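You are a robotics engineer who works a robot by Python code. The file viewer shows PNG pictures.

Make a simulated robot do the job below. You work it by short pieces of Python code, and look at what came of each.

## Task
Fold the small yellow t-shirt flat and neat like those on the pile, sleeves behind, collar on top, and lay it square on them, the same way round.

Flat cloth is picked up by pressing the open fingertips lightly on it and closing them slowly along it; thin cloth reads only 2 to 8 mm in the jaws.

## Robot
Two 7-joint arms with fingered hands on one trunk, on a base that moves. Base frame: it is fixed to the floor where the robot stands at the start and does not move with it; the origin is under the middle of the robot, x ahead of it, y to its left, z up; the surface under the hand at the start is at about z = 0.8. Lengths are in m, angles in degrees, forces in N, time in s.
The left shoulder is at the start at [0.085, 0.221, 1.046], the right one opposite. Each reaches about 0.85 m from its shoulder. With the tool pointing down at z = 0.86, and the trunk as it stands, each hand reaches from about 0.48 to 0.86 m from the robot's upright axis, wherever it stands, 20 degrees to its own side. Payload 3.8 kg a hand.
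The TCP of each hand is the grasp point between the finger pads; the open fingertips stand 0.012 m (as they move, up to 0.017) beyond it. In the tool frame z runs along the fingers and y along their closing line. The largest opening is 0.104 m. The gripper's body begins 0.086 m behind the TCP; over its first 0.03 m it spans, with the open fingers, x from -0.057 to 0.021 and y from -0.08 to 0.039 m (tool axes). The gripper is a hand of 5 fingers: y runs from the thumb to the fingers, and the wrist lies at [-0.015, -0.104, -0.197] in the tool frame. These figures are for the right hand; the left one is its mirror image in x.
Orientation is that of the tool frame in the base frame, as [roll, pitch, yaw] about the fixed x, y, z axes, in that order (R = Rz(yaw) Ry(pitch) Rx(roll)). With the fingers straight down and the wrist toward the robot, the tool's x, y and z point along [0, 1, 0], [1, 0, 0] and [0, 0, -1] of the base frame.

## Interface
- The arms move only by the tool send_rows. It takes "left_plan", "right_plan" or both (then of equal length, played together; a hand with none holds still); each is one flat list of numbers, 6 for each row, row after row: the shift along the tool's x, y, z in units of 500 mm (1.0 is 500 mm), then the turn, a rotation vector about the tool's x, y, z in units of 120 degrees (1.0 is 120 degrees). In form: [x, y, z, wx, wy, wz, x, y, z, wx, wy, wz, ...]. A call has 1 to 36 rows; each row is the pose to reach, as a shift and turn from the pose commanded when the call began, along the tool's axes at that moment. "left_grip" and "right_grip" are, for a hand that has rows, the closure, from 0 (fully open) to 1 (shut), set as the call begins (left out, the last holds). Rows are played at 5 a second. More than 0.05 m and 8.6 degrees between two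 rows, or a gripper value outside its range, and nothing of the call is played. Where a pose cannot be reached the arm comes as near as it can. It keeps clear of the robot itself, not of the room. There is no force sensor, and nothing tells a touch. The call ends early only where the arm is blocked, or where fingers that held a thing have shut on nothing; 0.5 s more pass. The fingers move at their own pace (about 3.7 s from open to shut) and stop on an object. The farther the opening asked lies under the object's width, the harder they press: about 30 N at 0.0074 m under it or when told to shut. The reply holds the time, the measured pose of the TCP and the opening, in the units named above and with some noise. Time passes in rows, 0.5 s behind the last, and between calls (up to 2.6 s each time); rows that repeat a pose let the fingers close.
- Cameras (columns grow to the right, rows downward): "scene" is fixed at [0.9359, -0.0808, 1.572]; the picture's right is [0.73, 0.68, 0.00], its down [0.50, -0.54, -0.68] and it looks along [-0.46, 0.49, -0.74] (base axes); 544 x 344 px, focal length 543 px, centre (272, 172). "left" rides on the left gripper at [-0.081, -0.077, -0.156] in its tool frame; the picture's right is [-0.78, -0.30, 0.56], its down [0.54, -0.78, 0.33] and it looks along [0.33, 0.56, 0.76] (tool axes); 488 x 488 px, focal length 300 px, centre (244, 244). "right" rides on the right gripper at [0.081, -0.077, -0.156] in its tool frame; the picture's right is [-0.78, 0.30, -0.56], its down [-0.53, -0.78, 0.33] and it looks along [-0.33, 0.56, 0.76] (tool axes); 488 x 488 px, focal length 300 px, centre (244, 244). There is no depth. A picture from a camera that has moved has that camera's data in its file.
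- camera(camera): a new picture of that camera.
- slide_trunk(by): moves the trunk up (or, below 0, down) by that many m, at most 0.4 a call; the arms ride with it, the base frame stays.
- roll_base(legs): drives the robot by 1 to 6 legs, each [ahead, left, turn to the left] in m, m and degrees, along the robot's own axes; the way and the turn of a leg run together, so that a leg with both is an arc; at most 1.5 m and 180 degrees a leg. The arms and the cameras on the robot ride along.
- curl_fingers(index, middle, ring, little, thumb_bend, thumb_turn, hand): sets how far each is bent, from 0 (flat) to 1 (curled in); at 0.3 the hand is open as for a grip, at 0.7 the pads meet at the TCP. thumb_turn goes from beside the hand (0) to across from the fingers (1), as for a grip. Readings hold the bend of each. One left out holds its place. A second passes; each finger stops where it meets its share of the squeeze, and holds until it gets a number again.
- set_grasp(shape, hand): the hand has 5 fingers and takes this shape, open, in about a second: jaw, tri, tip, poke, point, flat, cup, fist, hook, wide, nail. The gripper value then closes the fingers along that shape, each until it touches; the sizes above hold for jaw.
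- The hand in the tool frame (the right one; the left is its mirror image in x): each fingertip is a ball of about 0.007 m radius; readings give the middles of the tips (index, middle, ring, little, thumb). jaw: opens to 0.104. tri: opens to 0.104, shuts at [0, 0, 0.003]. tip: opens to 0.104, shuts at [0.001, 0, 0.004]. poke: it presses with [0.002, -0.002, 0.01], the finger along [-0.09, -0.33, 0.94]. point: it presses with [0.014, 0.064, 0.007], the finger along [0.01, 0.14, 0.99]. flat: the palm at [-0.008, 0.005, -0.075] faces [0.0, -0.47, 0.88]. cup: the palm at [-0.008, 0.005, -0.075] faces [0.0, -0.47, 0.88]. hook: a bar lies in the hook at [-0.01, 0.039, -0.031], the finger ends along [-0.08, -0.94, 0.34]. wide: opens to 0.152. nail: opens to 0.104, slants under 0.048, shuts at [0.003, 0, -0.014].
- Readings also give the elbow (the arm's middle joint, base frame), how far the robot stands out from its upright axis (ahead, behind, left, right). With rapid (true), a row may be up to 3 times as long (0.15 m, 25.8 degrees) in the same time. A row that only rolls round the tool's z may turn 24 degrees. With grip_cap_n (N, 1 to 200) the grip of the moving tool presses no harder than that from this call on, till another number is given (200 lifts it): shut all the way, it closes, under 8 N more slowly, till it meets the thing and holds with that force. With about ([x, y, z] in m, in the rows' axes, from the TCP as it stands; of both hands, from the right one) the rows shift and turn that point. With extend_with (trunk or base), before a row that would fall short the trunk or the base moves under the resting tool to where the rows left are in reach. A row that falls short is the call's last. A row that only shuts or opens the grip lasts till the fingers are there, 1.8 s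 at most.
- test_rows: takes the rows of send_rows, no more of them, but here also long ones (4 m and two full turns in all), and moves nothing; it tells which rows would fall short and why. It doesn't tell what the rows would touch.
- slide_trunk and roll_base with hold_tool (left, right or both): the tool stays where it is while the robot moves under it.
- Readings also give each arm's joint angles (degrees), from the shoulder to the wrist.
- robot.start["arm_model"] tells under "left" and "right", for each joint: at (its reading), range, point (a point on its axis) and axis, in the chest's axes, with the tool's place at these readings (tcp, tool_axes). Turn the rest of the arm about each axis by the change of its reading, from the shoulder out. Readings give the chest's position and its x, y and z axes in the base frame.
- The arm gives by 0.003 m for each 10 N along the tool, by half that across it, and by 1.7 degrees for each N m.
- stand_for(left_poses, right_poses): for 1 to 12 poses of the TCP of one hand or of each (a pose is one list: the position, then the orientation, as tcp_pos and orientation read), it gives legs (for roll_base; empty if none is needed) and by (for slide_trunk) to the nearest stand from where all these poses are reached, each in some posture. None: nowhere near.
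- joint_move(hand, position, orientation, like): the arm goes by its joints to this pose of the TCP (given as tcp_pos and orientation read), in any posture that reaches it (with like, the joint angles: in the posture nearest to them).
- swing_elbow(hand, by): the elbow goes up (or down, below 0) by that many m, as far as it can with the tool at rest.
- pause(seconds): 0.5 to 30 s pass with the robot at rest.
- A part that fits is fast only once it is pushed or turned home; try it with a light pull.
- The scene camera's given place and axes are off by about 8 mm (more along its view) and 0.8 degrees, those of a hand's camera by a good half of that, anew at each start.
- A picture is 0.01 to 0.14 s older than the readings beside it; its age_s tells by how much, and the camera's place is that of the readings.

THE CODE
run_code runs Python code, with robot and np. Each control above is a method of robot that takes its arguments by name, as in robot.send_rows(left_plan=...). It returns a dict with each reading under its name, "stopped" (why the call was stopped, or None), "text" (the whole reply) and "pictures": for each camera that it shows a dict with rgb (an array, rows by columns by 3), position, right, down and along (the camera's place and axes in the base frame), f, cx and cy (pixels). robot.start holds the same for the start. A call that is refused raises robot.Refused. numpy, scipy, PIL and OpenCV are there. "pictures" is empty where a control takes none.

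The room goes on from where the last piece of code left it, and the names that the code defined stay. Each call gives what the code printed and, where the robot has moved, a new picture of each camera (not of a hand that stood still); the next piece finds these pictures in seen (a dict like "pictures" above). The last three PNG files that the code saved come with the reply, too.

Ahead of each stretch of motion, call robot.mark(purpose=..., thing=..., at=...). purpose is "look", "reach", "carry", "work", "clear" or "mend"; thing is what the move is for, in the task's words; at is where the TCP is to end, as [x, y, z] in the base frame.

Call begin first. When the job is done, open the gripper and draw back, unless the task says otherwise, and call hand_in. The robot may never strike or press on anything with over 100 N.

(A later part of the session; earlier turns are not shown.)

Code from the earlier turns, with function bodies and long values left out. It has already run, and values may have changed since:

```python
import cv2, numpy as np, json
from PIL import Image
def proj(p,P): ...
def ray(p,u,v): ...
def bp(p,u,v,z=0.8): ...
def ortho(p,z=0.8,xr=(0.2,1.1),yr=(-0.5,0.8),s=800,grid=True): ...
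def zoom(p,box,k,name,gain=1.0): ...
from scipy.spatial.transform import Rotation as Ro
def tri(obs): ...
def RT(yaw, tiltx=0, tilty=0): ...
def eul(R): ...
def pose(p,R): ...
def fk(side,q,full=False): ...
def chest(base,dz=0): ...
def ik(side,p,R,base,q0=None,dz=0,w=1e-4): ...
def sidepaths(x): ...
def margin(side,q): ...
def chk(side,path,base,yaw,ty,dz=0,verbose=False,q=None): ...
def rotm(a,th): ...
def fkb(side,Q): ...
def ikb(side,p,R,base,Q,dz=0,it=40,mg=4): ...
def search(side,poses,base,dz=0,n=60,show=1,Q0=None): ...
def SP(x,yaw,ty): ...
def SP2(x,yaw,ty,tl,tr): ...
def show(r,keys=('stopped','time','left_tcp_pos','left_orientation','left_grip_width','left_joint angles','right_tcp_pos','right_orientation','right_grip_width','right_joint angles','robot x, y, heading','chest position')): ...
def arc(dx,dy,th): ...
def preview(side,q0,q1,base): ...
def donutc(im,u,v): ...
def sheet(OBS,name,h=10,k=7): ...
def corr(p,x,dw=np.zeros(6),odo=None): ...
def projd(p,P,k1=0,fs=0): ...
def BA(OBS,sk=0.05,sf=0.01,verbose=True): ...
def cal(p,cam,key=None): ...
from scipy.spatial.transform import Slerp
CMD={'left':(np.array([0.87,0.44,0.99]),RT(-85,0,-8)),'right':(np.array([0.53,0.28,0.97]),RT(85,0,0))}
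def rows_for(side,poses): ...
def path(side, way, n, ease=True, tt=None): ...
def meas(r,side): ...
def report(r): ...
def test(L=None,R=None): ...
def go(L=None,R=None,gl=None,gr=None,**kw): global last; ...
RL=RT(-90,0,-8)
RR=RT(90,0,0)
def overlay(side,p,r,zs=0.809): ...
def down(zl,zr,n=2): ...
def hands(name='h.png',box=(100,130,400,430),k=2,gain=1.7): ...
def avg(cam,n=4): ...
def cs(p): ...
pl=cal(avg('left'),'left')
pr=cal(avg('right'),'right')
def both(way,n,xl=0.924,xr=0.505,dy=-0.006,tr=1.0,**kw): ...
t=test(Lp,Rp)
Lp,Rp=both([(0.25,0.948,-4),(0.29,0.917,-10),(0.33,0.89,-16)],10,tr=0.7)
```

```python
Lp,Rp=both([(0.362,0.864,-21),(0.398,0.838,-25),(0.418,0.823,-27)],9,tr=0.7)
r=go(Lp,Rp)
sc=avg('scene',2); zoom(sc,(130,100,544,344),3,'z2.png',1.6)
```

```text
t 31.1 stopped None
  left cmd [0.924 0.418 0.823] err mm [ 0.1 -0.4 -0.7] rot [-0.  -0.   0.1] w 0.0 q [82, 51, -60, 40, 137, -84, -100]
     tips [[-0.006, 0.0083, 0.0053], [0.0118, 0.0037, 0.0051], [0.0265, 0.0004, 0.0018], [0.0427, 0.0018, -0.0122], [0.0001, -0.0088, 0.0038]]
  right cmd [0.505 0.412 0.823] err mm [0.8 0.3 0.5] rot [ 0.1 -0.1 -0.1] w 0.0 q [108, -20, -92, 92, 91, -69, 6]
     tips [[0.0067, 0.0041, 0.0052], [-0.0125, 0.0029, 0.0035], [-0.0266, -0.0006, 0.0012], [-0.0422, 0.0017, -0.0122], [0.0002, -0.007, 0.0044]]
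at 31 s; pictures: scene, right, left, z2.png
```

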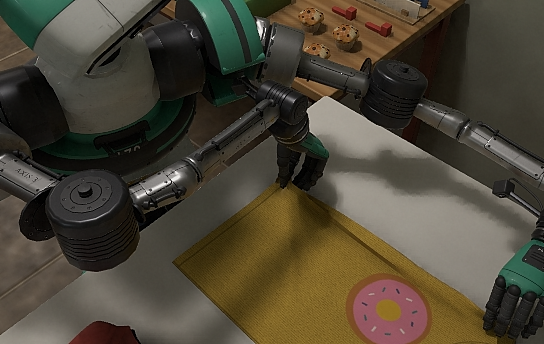

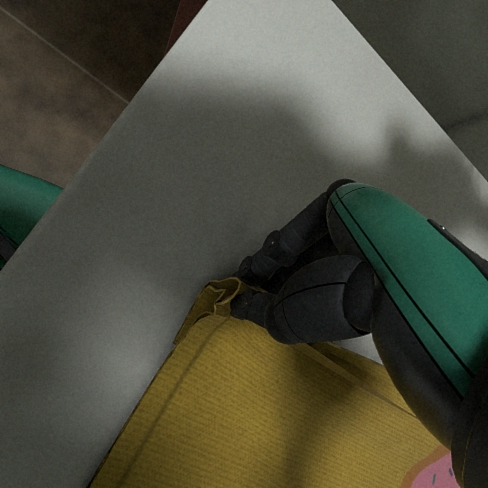

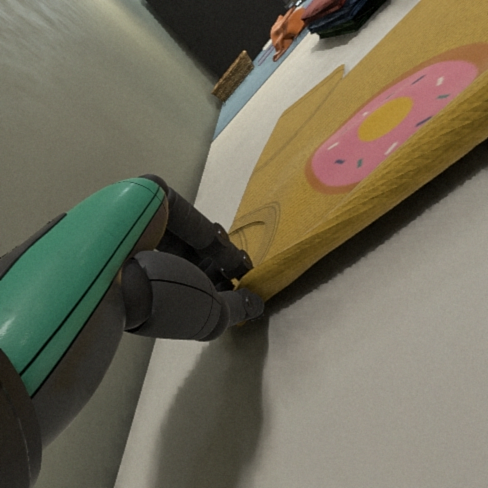

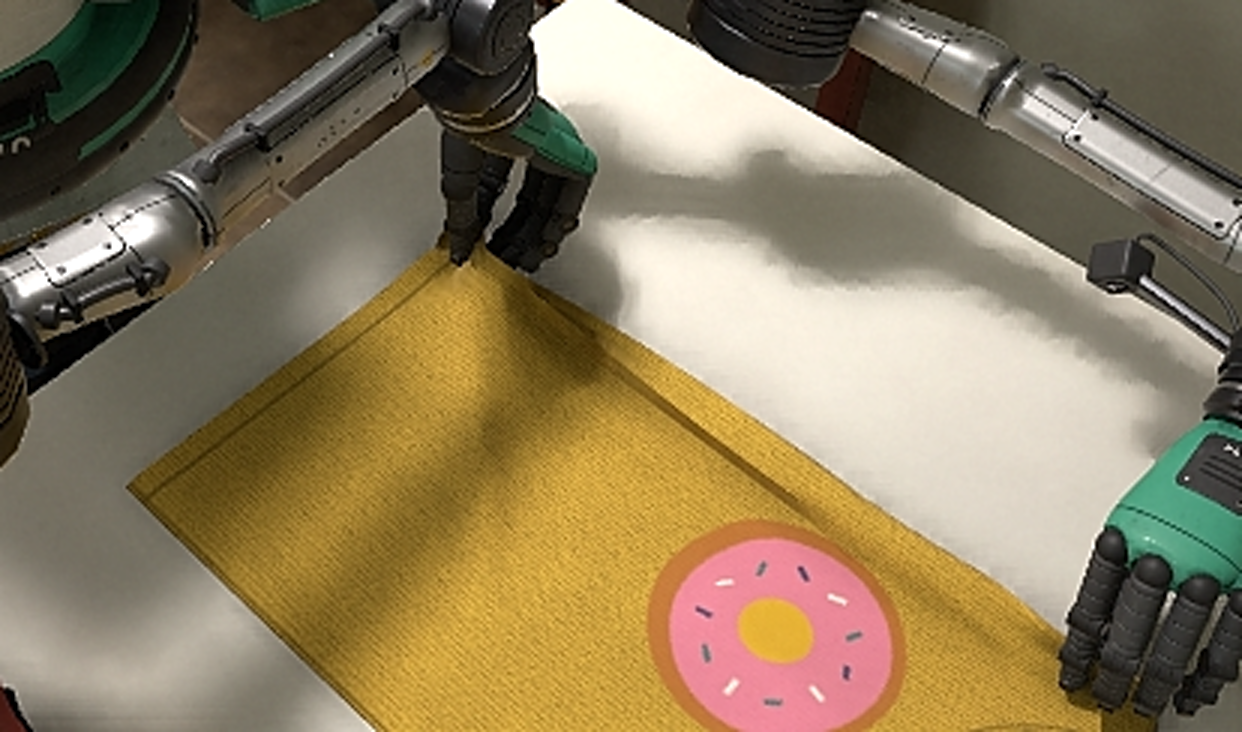

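```python
s_=cs(sc); d=donutc(sc['rgb'],388,310); print('donut',bp(s_,d[0],d[1],0.812)); print('hemR',bp(s_,173,262,0.808))
Image.fromarray(np.clip(ortho(s_,0.81,(0.4,1.0),(0.0,0.68),1400)*1.5,0,255).astype(np.uint8)).save('o.png')
```

```text
donut [0.79094344 0.3336719  0.812     ]
hemR [0.48136053 0.16006272 0.808     ]
at 31 s; pictures: o.png
```

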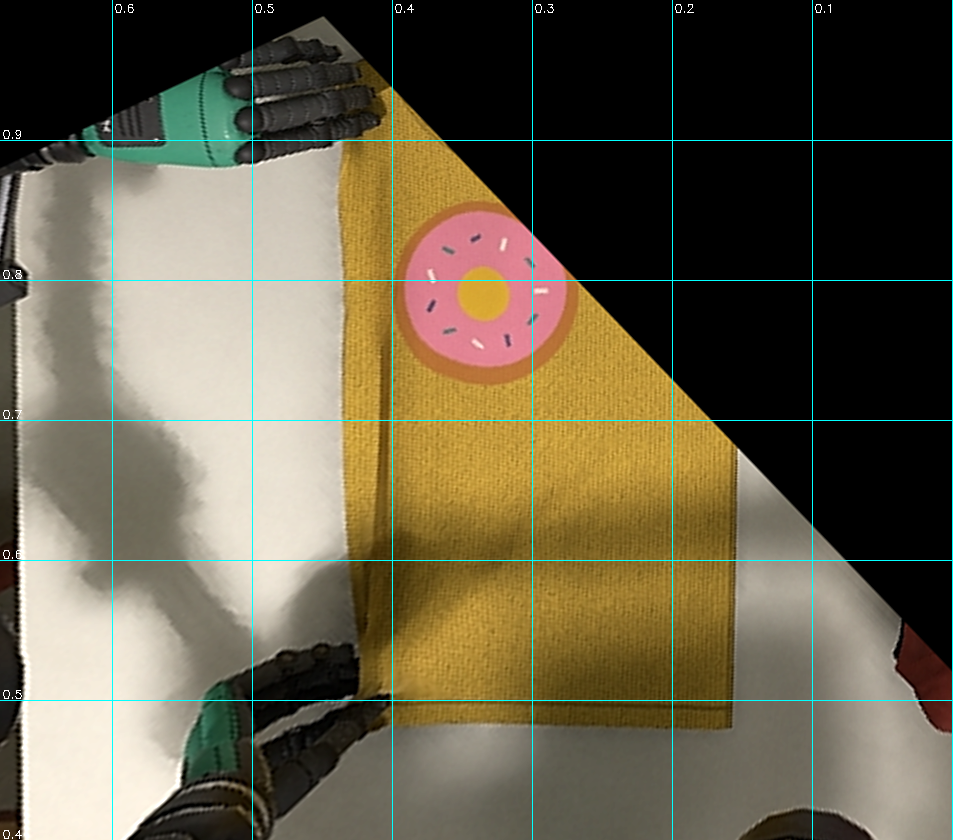

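```python
robot.mark(purpose='clear',thing='let go of the left fold of the yellow t-shirt',at=[0.924,0.43,0.87])
def lin(side,way):
    # way: list of (n,p,R), linear pieces
    p0,R0=CMD[side]; out=[]
    for n,p,R in way:
        p=np.array(p,float); sl=Slerp([0,1],Ro.from_matrix([R0,R]))
        for i in range(1,n+1): out.append((p0+(p-p0)*i/n,sl(i/n).as_matrix()))
        p0,R0=p,R
    return out
Lp=lin('left',[(3,(0.924,0.419,0.825),RT(-90,-27,-8)),(3,(0.924,0.424,0.835),RT(-90,-25,-8)),(4,(0.923,0.428,0.872),RT(-90,-15,-8))])
Rp=lin('right',[(3,(0.505,0.413,0.825),RT(90,-18,0)),(3,(0.505,0.418,0.835),RT(90,-15,0)),(4,(0.505,0.422,0.872),RT(90,-6,0))])
t=test(Lp,Rp)
if 'every row' in t['text']: r=go(Lp,Rp,0.42,0.42)
```

```text
every row is in reach
left fingertips at the last pose, as now bent (base frame): [[0.918, 0.419, 0.868], [0.936, 0.423, 0.869], [0.95, 0.428, 0.875], [0.964, 0.429, 0.89], [0.924, 0.435, 0.866]]
right fingertips at the last pose, as now bent (base frame): [[0.498, 0.426, 0.867], [0.518, 0.425, 0.868], [0.532, 0.422, 0.871], [0.547, 0.425, 0.884], [0.505, 0.415, 0.869]]
t 34.3 stopped None
  left cmd [0.923 0.428 0.872] err mm [ 0.7  0.4 -0.3] rot [-0.1 -0.   0.1] w 0.0599 q [92, 57, -67, 51, 128, -82, -88]
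     tips [[-0.0059, 0.0374, 0.0042], [0.0113, 0.0369, 0.0043], [0.0277, 0.0383, -0.0002], [0.0421, 0.0401, -0.0124], [-0.0006, -0.0383, 0.0023]]
  right cmd [0.505 0.422 0.872] err mm [-0.3 -0.2  0.4] rot [-0.1  0.1  0.1] w 0.0588 q [110, -12, -87, 99, 91, -61, 7]
     tips [[0.0061, 0.0385, 0.0042], [-0.0109, 0.0369, 0.0037], [-0.0283, 0.0379, -0.0008], [-0.0432, 0.0394, -0.0126], [0.0002, -0.0386, 0.0017]]
at 34 s; pictures: scene, right, left
```

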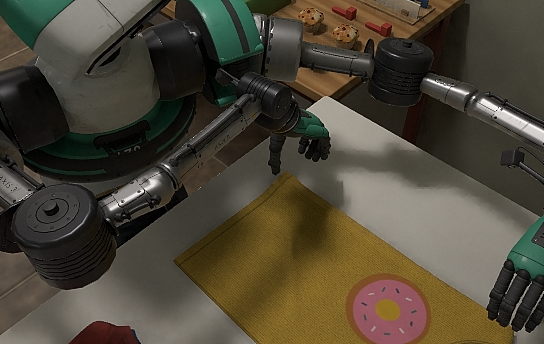

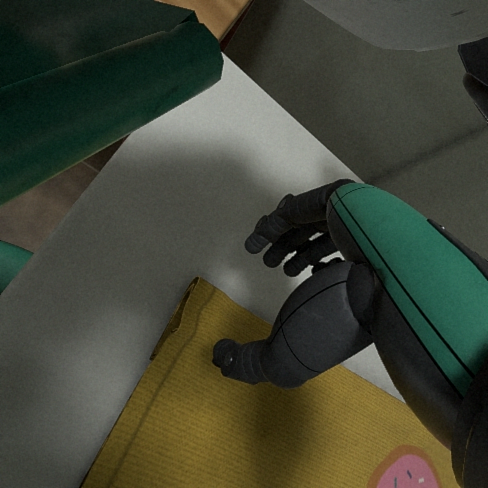

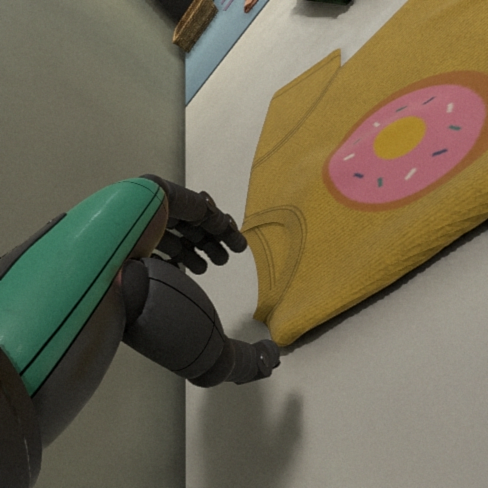

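```python
def orthos(z=0.81,xr=(0.42,1.02),yr=(0.0,0.52),s=1000,name='o.png',cams=('scene','right','left'),g=1.5):
    ims=[]
    for c in cams:
        p=avg(c,2); p=cs(p) if c=='scene' else cal(p,c); ims.append(ortho(p,z,xr,yr,s))
    Image.fromarray(np.clip(np.hstack(ims)*g,0,255).astype(np.uint8)).save(name)
orthos()
```

```text
at 34 s; pictures: o.png
```

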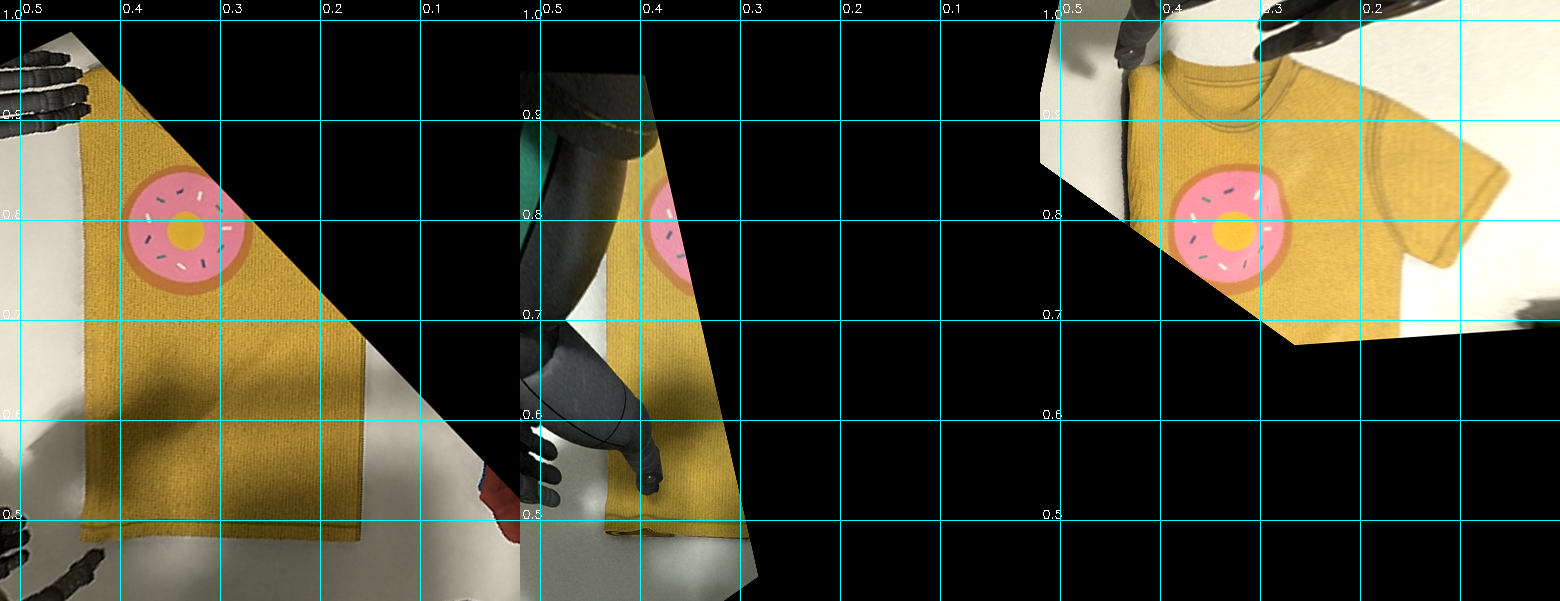

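```python
robot.mark(purpose='reach',thing='yellow t-shirt, right fold line at shoulder and hem',at=[0.916,0.234,0.812])
Lp=path('left',[((0.919,0.32,0.875),RT(-90,-5,-8)),((0.916,0.24,0.85),RL),((0.916,0.234,0.822),RL)],11); Rp=path('right',[((0.503,0.32,0.875),RR),((0.501,0.244,0.85),RR),((0.501,0.238,0.823),RR)],11)
Lp+=[(np.array((0.916,0.234,z)),RL) for z in (0.815,0.811)]; Rp+=[(np.array((0.501,0.238,z)),RR) for z in (0.8165,0.8125)]
t=test(Lp,Rp)
if 'every row' in t['text']: r=go(Lp,Rp)
```

```text
every row is in reach
left fingertips at the last pose, as now bent (base frame): [[0.911, 0.197, 0.806], [0.928, 0.197, 0.809], [0.944, 0.196, 0.815], [0.956, 0.194, 0.829], [0.917, 0.272, 0.808]]
right fingertips at the last pose, as now bent (base frame): [[0.495, 0.276, 0.809], [0.512, 0.275, 0.809], [0.529, 0.275, 0.813], [0.544, 0.278, 0.825], [0.501, 0.2, 0.811]]
t 37.4 stopped None
  left cmd [0.916 0.234 0.811] err mm [ 0.1 -0.5  2.1] rot [-0.3 -0.   0.1] w 0.0599 q [94, 40, -77, 63, 107, -64, -61]
     tips [[-0.0059, 0.0374, 0.0042], [0.0113, 0.0369, 0.0043], [0.0277, 0.0383, -0.0002], [0.0421, 0.0401, -0.0124], [-0.0006, -0.0383, 0.0023]]
  right cmd [0.501  0.238  0.8125] err mm [-0.1  0.2  2.4] rot [ 0.2 -0.2  0. ] w 0.0588 q [98, 30, -91, 130, 86, -54, -6]
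     tips [[0.0055, 0.0368, 0.0039], [-0.0109, 0.0369, 0.0037], [-0.0283, 0.0379, -0.0008], [-0.0432, 0.0394, -0.0126], [0.0002, -0.0386, 0.0017]]
at 37 s; pictures: scene, right, left
```

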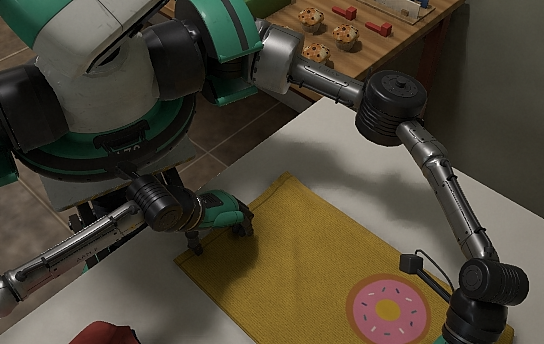

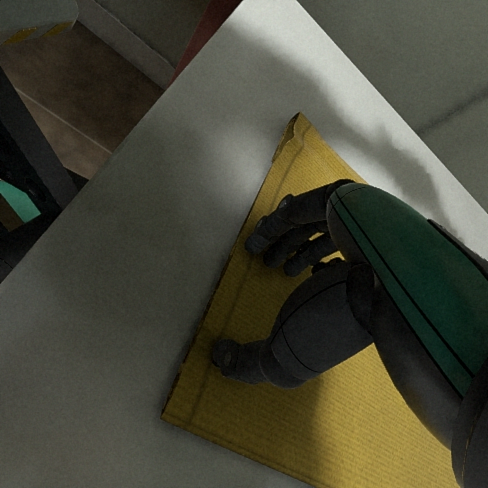

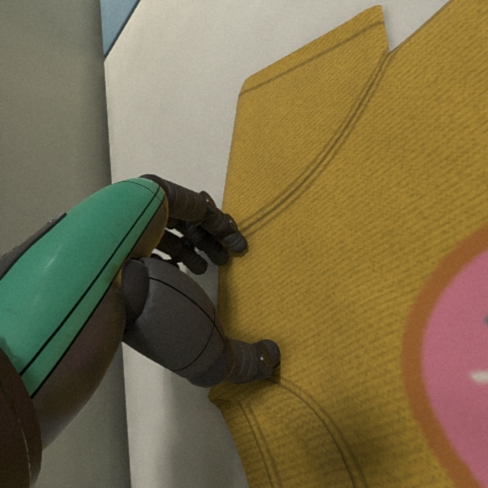

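```python
robot.mark(purpose='work',thing='pinch the yellow t-shirt on its right fold line',at=[0.916,0.26,0.812])
Lp=path('left',[((0.916,0.261,0.811),RL)],11,ease=False); Rp=path('right',[((0.501,0.265,0.8125),RR)],11,ease=False)
Lp+=Lp[-1:]*2; Rp+=Rp[-1:]*2
r=go(Lp,Rp,1.0,1.0)
ps=hands()
```

```text
t 40.5 stopped None
  left cmd [0.916 0.261 0.811] err mm [-0.2 -0.9  3.5] rot [-0.4 -0.   0.2] w 0.0 q [95, 43, -78, 64, 109, -64, -63]
     tips [[-0.0063, 0.0061, 0.0049], [0.0115, 0.0021, 0.0058], [0.0281, -0.0004, 0.0001], [0.0432, 0.0017, -0.0119], [0.0004, -0.0097, 0.0045]]
  right cmd [0.501  0.265  0.8125] err mm [-0.1  0.2  2.8] rot [-0.1 -0.2 -0. ] w 0.0 q [99, 24, -91, 128, 84, -54, -2]
     tips [[0.0071, 0.0013, 0.0038], [-0.0137, 0.004, 0.0041], [-0.028, -0.0003, 0.0011], [-0.0431, 0.0021, -0.0116], [-0.0014, -0.0129, 0.0041]]
at 41 s; pictures: scene, right, left, h.png
```

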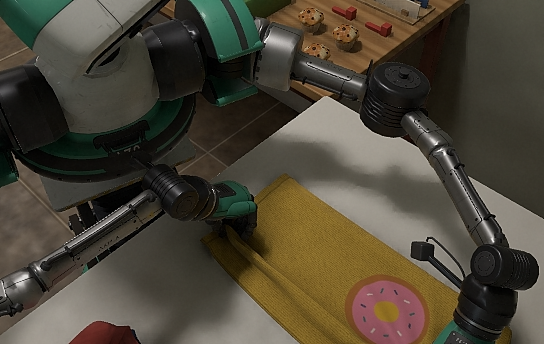

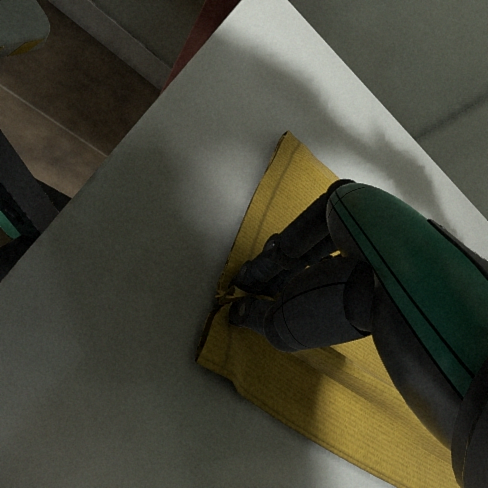

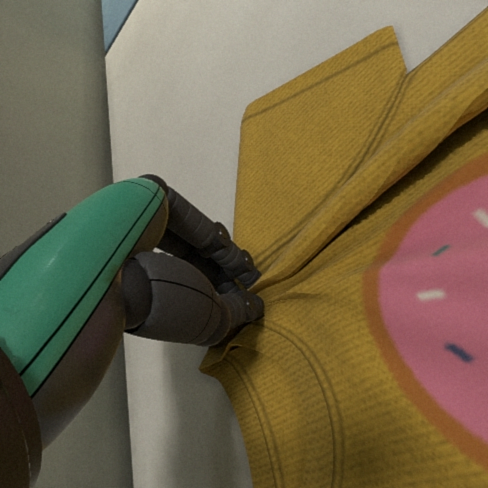

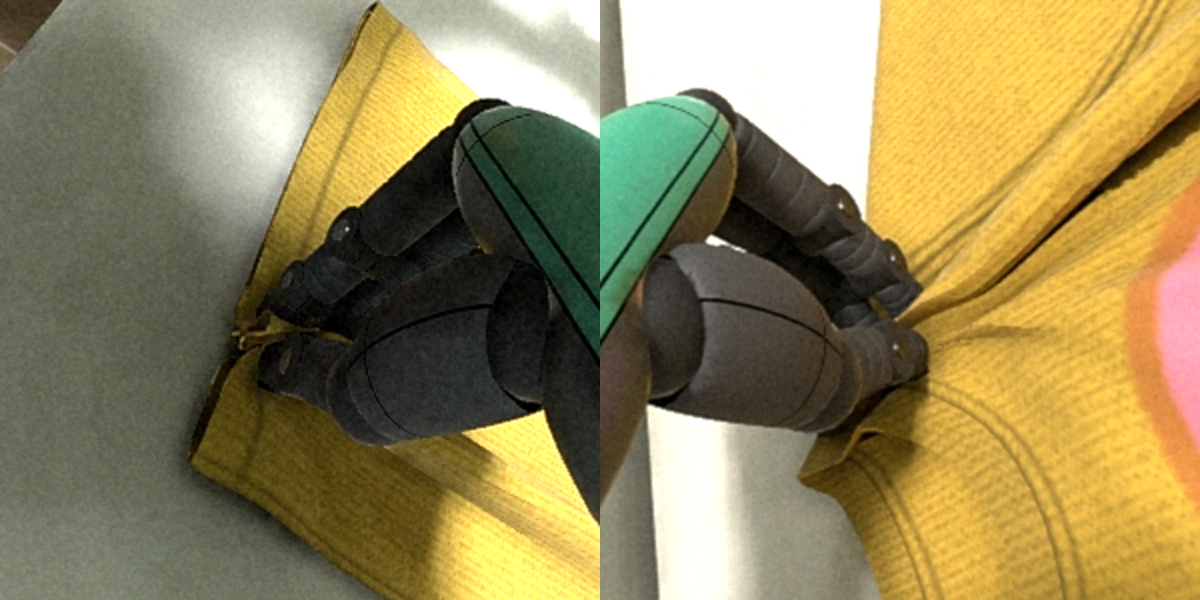

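```python
pr=avg('right',6); zoom(pr,(180,260,300,400),8,'z1.png',3.0)
pl=avg('left',4); zoom(pl,(180,200,380,400),5,'z2.png',1.7)
orthos(yr=(0.05,0.5),s=1150)
```

```text
at 41 s; pictures: z1.png, z2.png, o.png
```

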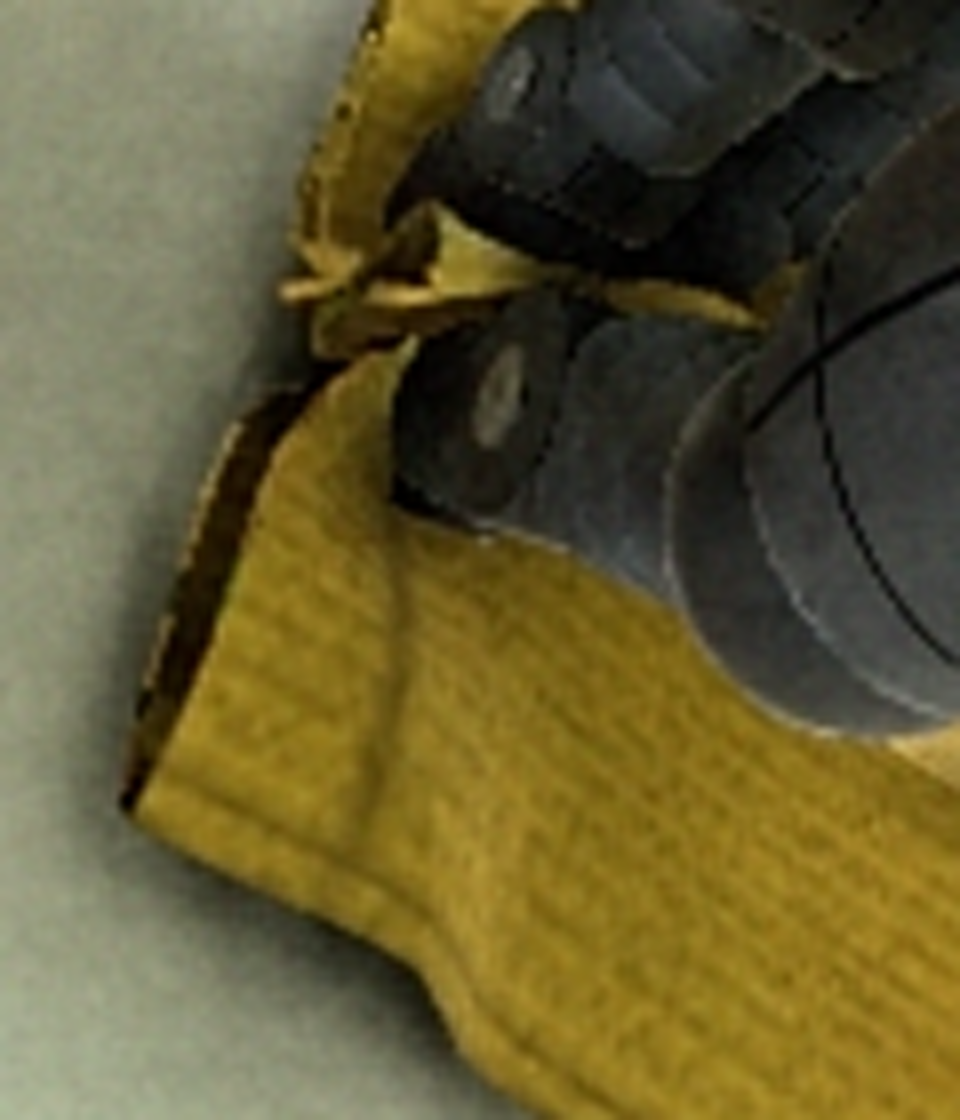

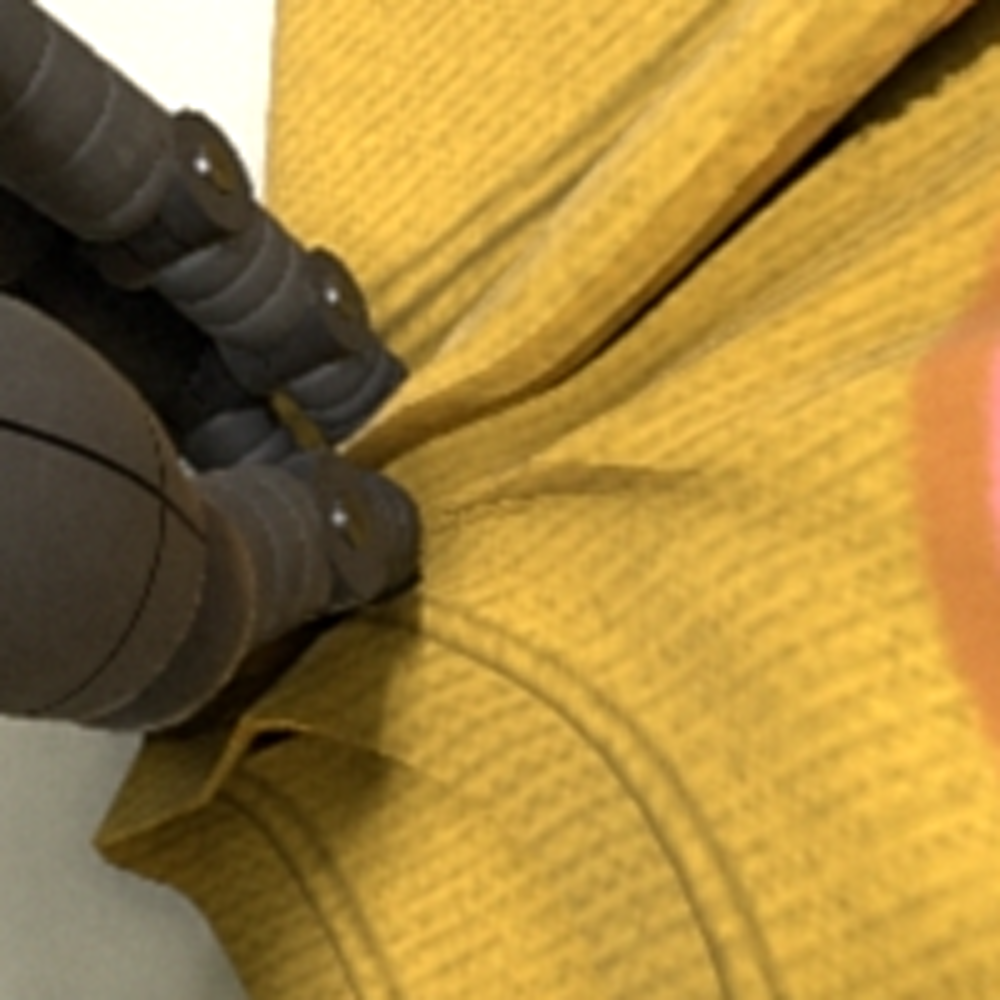

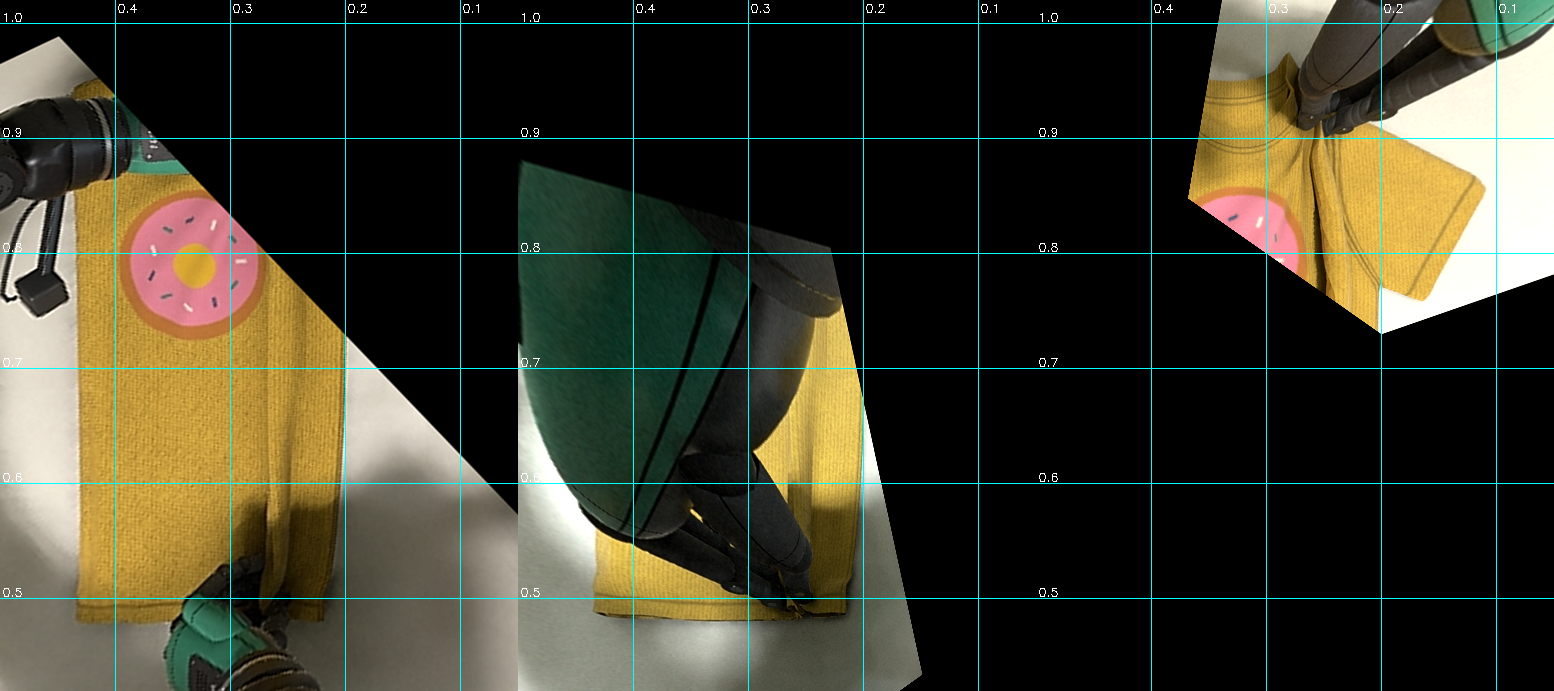

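```python
robot.mark(purpose='work',thing='fold the right side and sleeve of the yellow t-shirt behind',at=[0.917,0.26,0.825])
Lp=path('left',[((0.917,0.266,0.825),RL),((0.918,0.315,0.875),RL)],7); Rp=path('right',[((0.501,0.270,0.826),RR),((0.500,0.319,0.876),RR)],7)
r=go(Lp,Rp)
ps=hands()
```

```text
t 43.0 stopped None
  left cmd [0.918 0.315 0.875] err mm [ 0.3 -0.5  0.4] rot [-0.2  0.1  0.1] w 0.0 q [99, 49, -74, 65, 110, -73, -64]
     tips [[-0.0064, 0.0069, 0.0052], [0.01, 0.0027, 0.0059], [0.0281, -0.0004, 0.0001], [0.0432, 0.0017, -0.0119], [-0.0005, -0.0086, 0.0046]]
  right cmd [0.5   0.319 0.876] err mm [ 0.6 -0.5  0.3] rot [-0.1 -0.1 -0. ] w 0.0 q [105, 12, -85, 121, 90, -58, 4]
     tips [[0.0062, 0.0014, 0.004], [-0.0128, 0.0045, 0.005], [-0.028, -0.0003, 0.0011], [-0.0431, 0.0021, -0.0116], [-0.0014, -0.0129, 0.0041]]
at 44 s; pictures: scene, right, left, h.png
```

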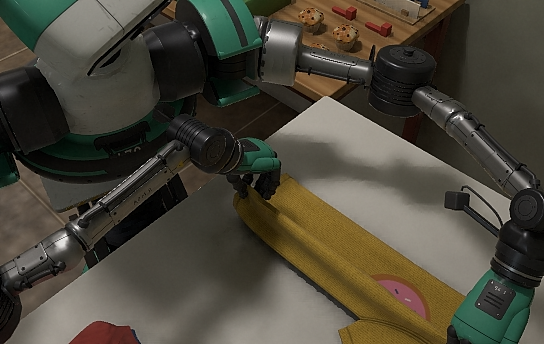

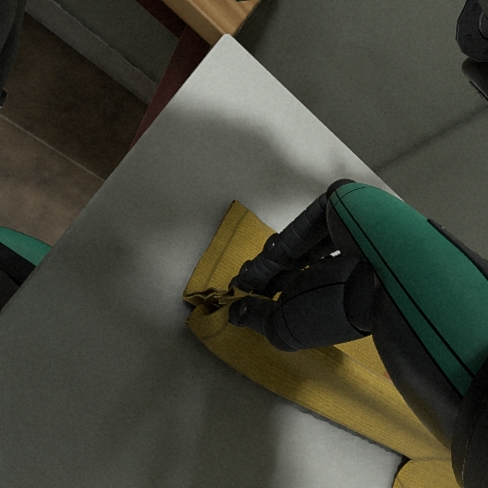

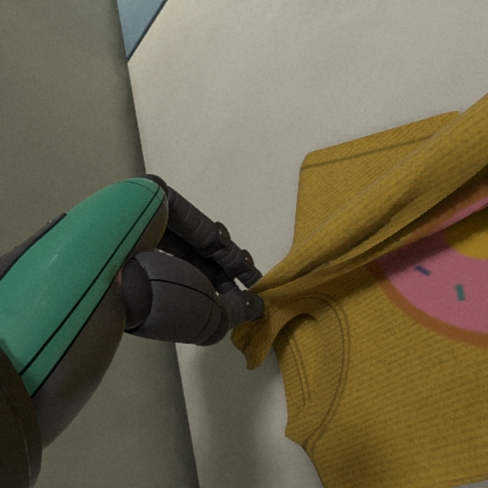

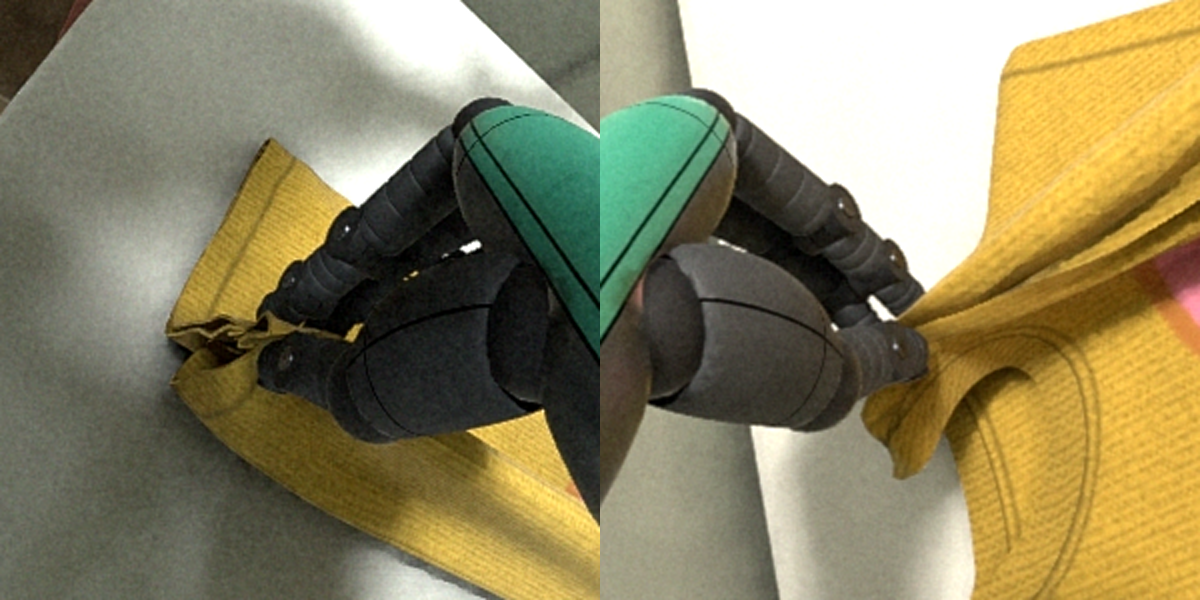

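```python
Lp=path('left',[((0.918,0.412,0.975),RL)],9); Rp=path('right',[((0.499,0.414,0.972),RR)],9)
t=test(Lp,Rp)
if 'every row' in t['text']:
    r=go(Lp,Rp)
    sc=avg('scene',2); zoom(sc,(200,60,544,344),3.5,'z2.png',1.6)
```

```text
every row is in reach
left fingertips at the last pose, as now bent (base frame): [[0.912, 0.405, 0.969], [0.929, 0.409, 0.97], [0.946, 0.412, 0.979], [0.959, 0.41, 0.993], [0.918, 0.421, 0.971]]
right fingertips at the last pose, as now bent (base frame): [[0.493, 0.416, 0.968], [0.511, 0.419, 0.967], [0.527, 0.414, 0.971], [0.542, 0.416, 0.984], [0.5, 0.402, 0.968]]
t 46.0 stopped None
  left cmd [0.918 0.412 0.975] err mm [ 1.4  0.  -0.7] rot [-0.2  0.2  0.1] w 0.0 q [110, 53, -72, 56, 113, -90, -70]
     tips [[-0.0064, 0.0069, 0.0052], [0.01, 0.0027, 0.0059], [0.0281, -0.0004, 0.0001], [0.0432, 0.0017, -0.0119], [-0.0005, -0.0086, 0.0046]]
  right cmd [0.499 0.414 0.972] err mm [ 0.6  0.4 -0.2] rot [-0.1 -0.   0.1] w 0.0 q [124, -6, -81, 102, 107, -56, 5]
     tips [[0.0062, 0.0014, 0.004], [-0.0128, 0.0045, 0.005], [-0.028, -0.0003, 0.0011], [-0.0431, 0.0021, -0.0116], [-0.0014, -0.0129, 0.0041]]
at 47 s; pictures: scene, right, left, z2.png
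```

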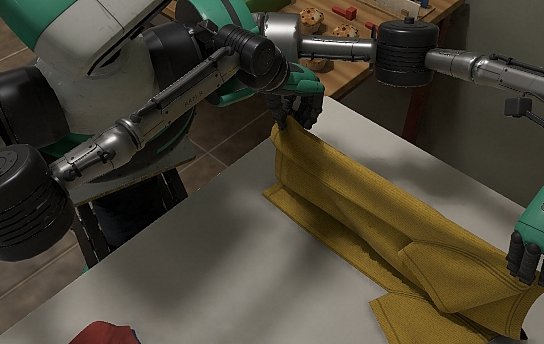

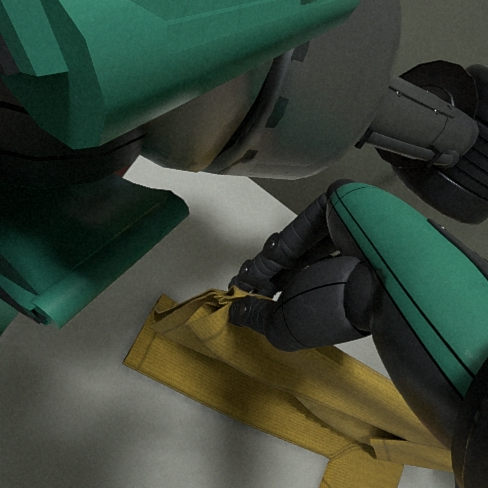

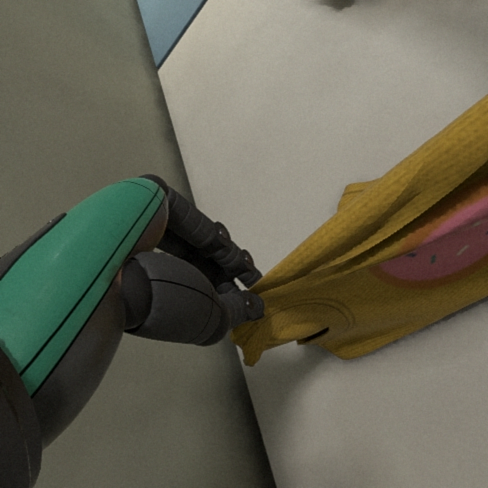

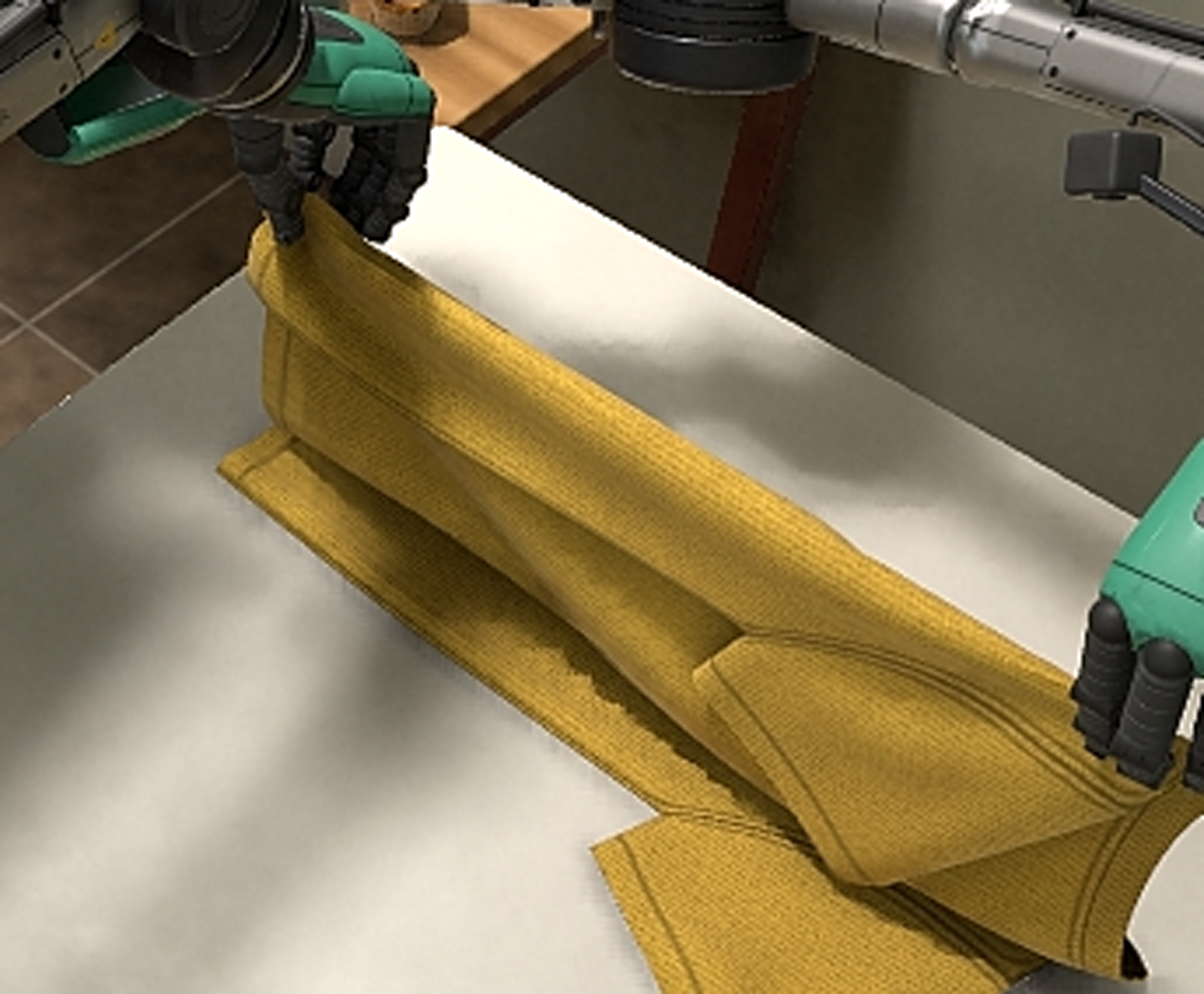

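```python
s_=cs(sc); pr=cal(avg('right'),'right'); pl=cal(avg('left'),'left')
zoom(pr,(100,270,488,488),3.3,'z1.png',2.2); zoom(pl,(220,130,488,380),4,'z3.png',1.8)
for nm,(u,v) in dict(tip=(447,312),inner=(398,253),armpit=(412,240),tip1in=(369,302),hemflap=(262,194)).items():
    print(nm,[bp(s_,u,v,z).round(3).tolist() for z in (0.808,0.83,0.85,0.87,0.89,0.91)])
print([bp(pl,347,185,z).round(3).tolist() for z in (0.808,0.83,0.85)])
print(tri([(s_,398,253),(pr,376,458)]),tri([(s_,412,240),(pr,371,439)]))
```

```text
tip [[0.858, 0.396, 0.808], [0.861, 0.382, 0.83], [0.863, 0.37, 0.85], [0.865, 0.357, 0.87], [0.867, 0.345, 0.89], [0.869, 0.332, 0.91]]
inner [[0.741, 0.433, 0.808], [0.746, 0.419, 0.83], [0.751, 0.405, 0.85], [0.757, 0.392, 0.87], [0.762, 0.378, 0.89], [0.767, 0.365, 0.91]]
armpit [[0.743, 0.472, 0.808], [0.748, 0.456, 0.83], [0.753, 0.442, 0.85], [0.759, 0.427, 0.87], [0.764, 0.413, 0.89], [0.769, 0.398, 0.91]]
tip1in [[0.761, 0.326, 0.808], [0.766, 0.314, 0.83], [0.77, 0.304, 0.85], [0.775, 0.293, 0.87], [0.78, 0.282, 0.89], [0.785, 0.272, 0.91]]
hemflap [[0.485, 0.367, 0.808], [0.498, 0.354, 0.83], [0.51, 0.343, 0.85], [0.522, 0.331, 0.87], [0.534, 0.319, 0.89], [0.546, 0.307, 0.91]]
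[[0.846, 0.275, 0.808], [0.844, 0.29, 0.83], [0.842, 0.304, 0.85]]
(array([0.7598, 0.3774, 0.884 ]), [array([-2.2,  1.8]), array([ 2.6, -3.2])]) (array([0.7603, 0.4015, 0.8829]), [array([-6.9,  5.8]), array([ 8.3, -9.2])])
at 47 s; pictures: z1.png, z3.png
```

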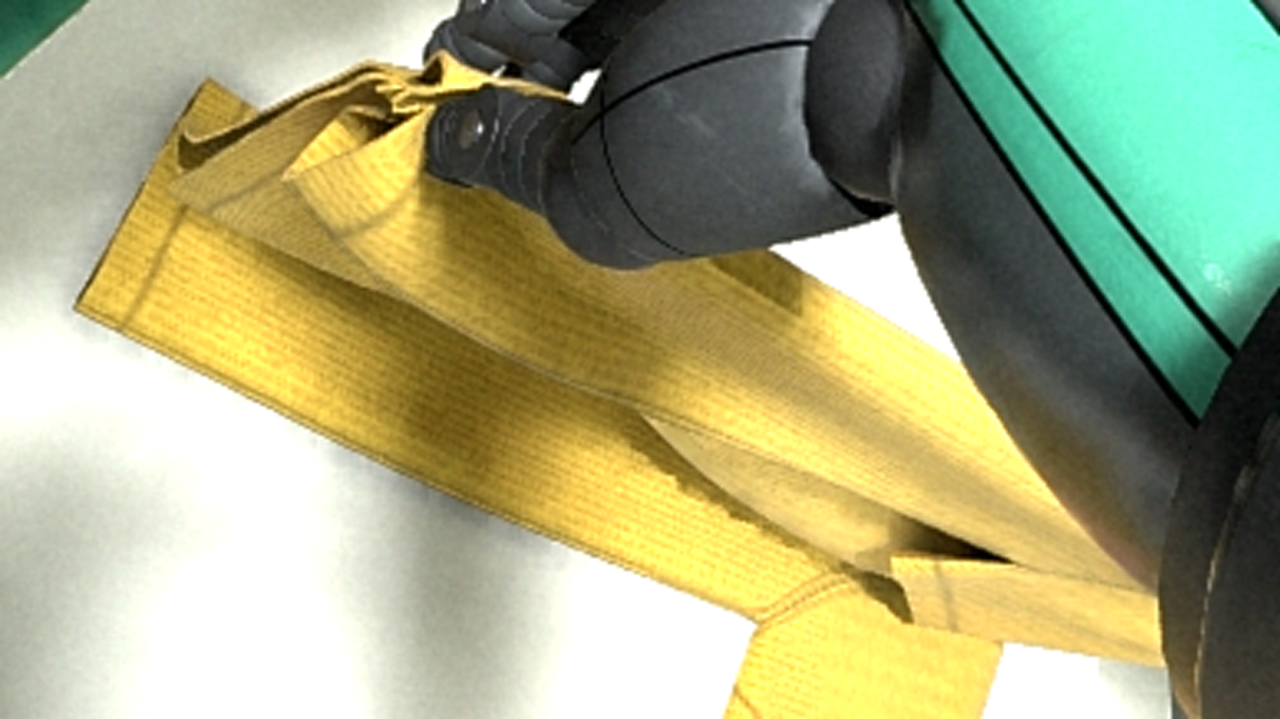

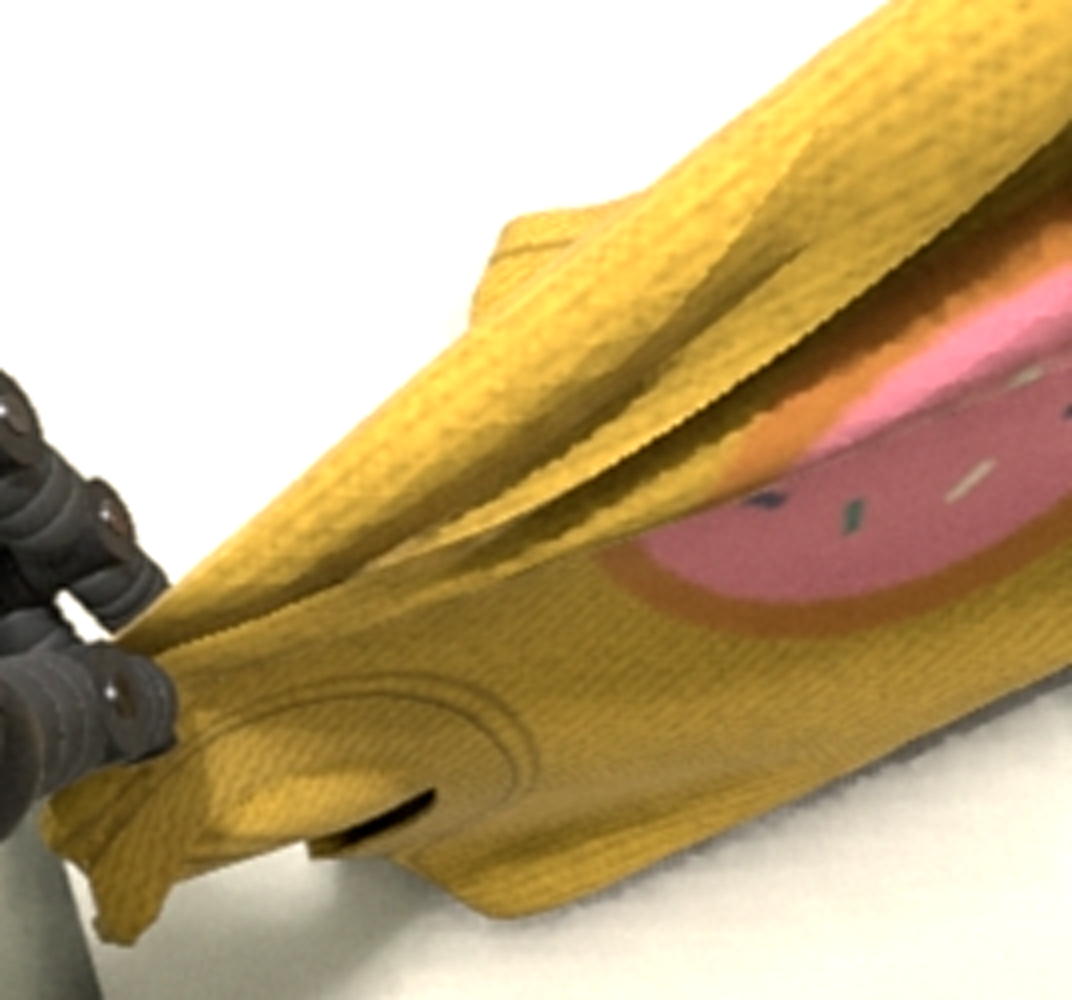

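```python
def both2(way,n,**kw):
    L=path('left',[((0.918,y,z),RT(-90,t*0.8,-8)) for y,z,t in way],n,**kw); R=path('right',[((0.499,y+0.003,z),RT(90,t,0)) for y,z,t in way],n,**kw); return L,R
Lp,Rp=both2([(0.424,0.968,2),(0.412,0.945,6),(0.372,0.917,12),(0.332,0.89,17),(0.298,0.864,21),(0.268,0.838,25),(0.253,0.823,26)],20); t=test(Lp,Rp)
Lp,Rp=both2([(0.424,0.968,2),(0.412,0.945,6),(0.372,0.917,12),(0.332,0.89,17)],12)
if 'every row' in t['text']:
    r=go(Lp,Rp)
    sc=avg('scene',2); zoom(sc,(160,100,544,344),3.2,'z2.png',1.6)
```

```text
every row is in reach
left fingertips at the last pose, as now bent (base frame): [[0.912, 0.248, 0.815], [0.929, 0.252, 0.818], [0.946, 0.253, 0.827], [0.959, 0.247, 0.839], [0.917, 0.263, 0.822]]
right fingertips at the last pose, as now bent (base frame): [[0.493, 0.26, 0.82], [0.511, 0.263, 0.821], [0.527, 0.256, 0.822], [0.542, 0.253, 0.835], [0.5, 0.247, 0.814]]
t 50.1 stopped None
  left cmd [0.918 0.332 0.89 ] err mm [ 0.4  0.4 -0.6] rot [-0.3  0.  -0.1] w 0.0 q [106, 46, -81, 65, 102, -80, -58]
     tips [[-0.0065, 0.0064, 0.0054], [0.01, 0.0027, 0.0059], [0.0281, -0.0004, 0.0001], [0.0432, 0.0017, -0.0119], [-0.0005, -0.0086, 0.0046]]
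  right cmd [0.499 0.335 0.89 ] err mm [ 0.1  0.1 -0.2] rot [-0.  -0.1 -0.1] w 0.0 q [112, 20, -94, 127, 92, -31, 1]
     tips [[0.0057, 0.0034, 0.0038], [-0.0123, 0.0041, 0.0059], [-0.028, -0.0003, 0.0011], [-0.0431, 0.0021, -0.0116], [-0.0003, -0.0111, 0.004]]
at 51 s; pictures: scene, right, left, z2.png
```

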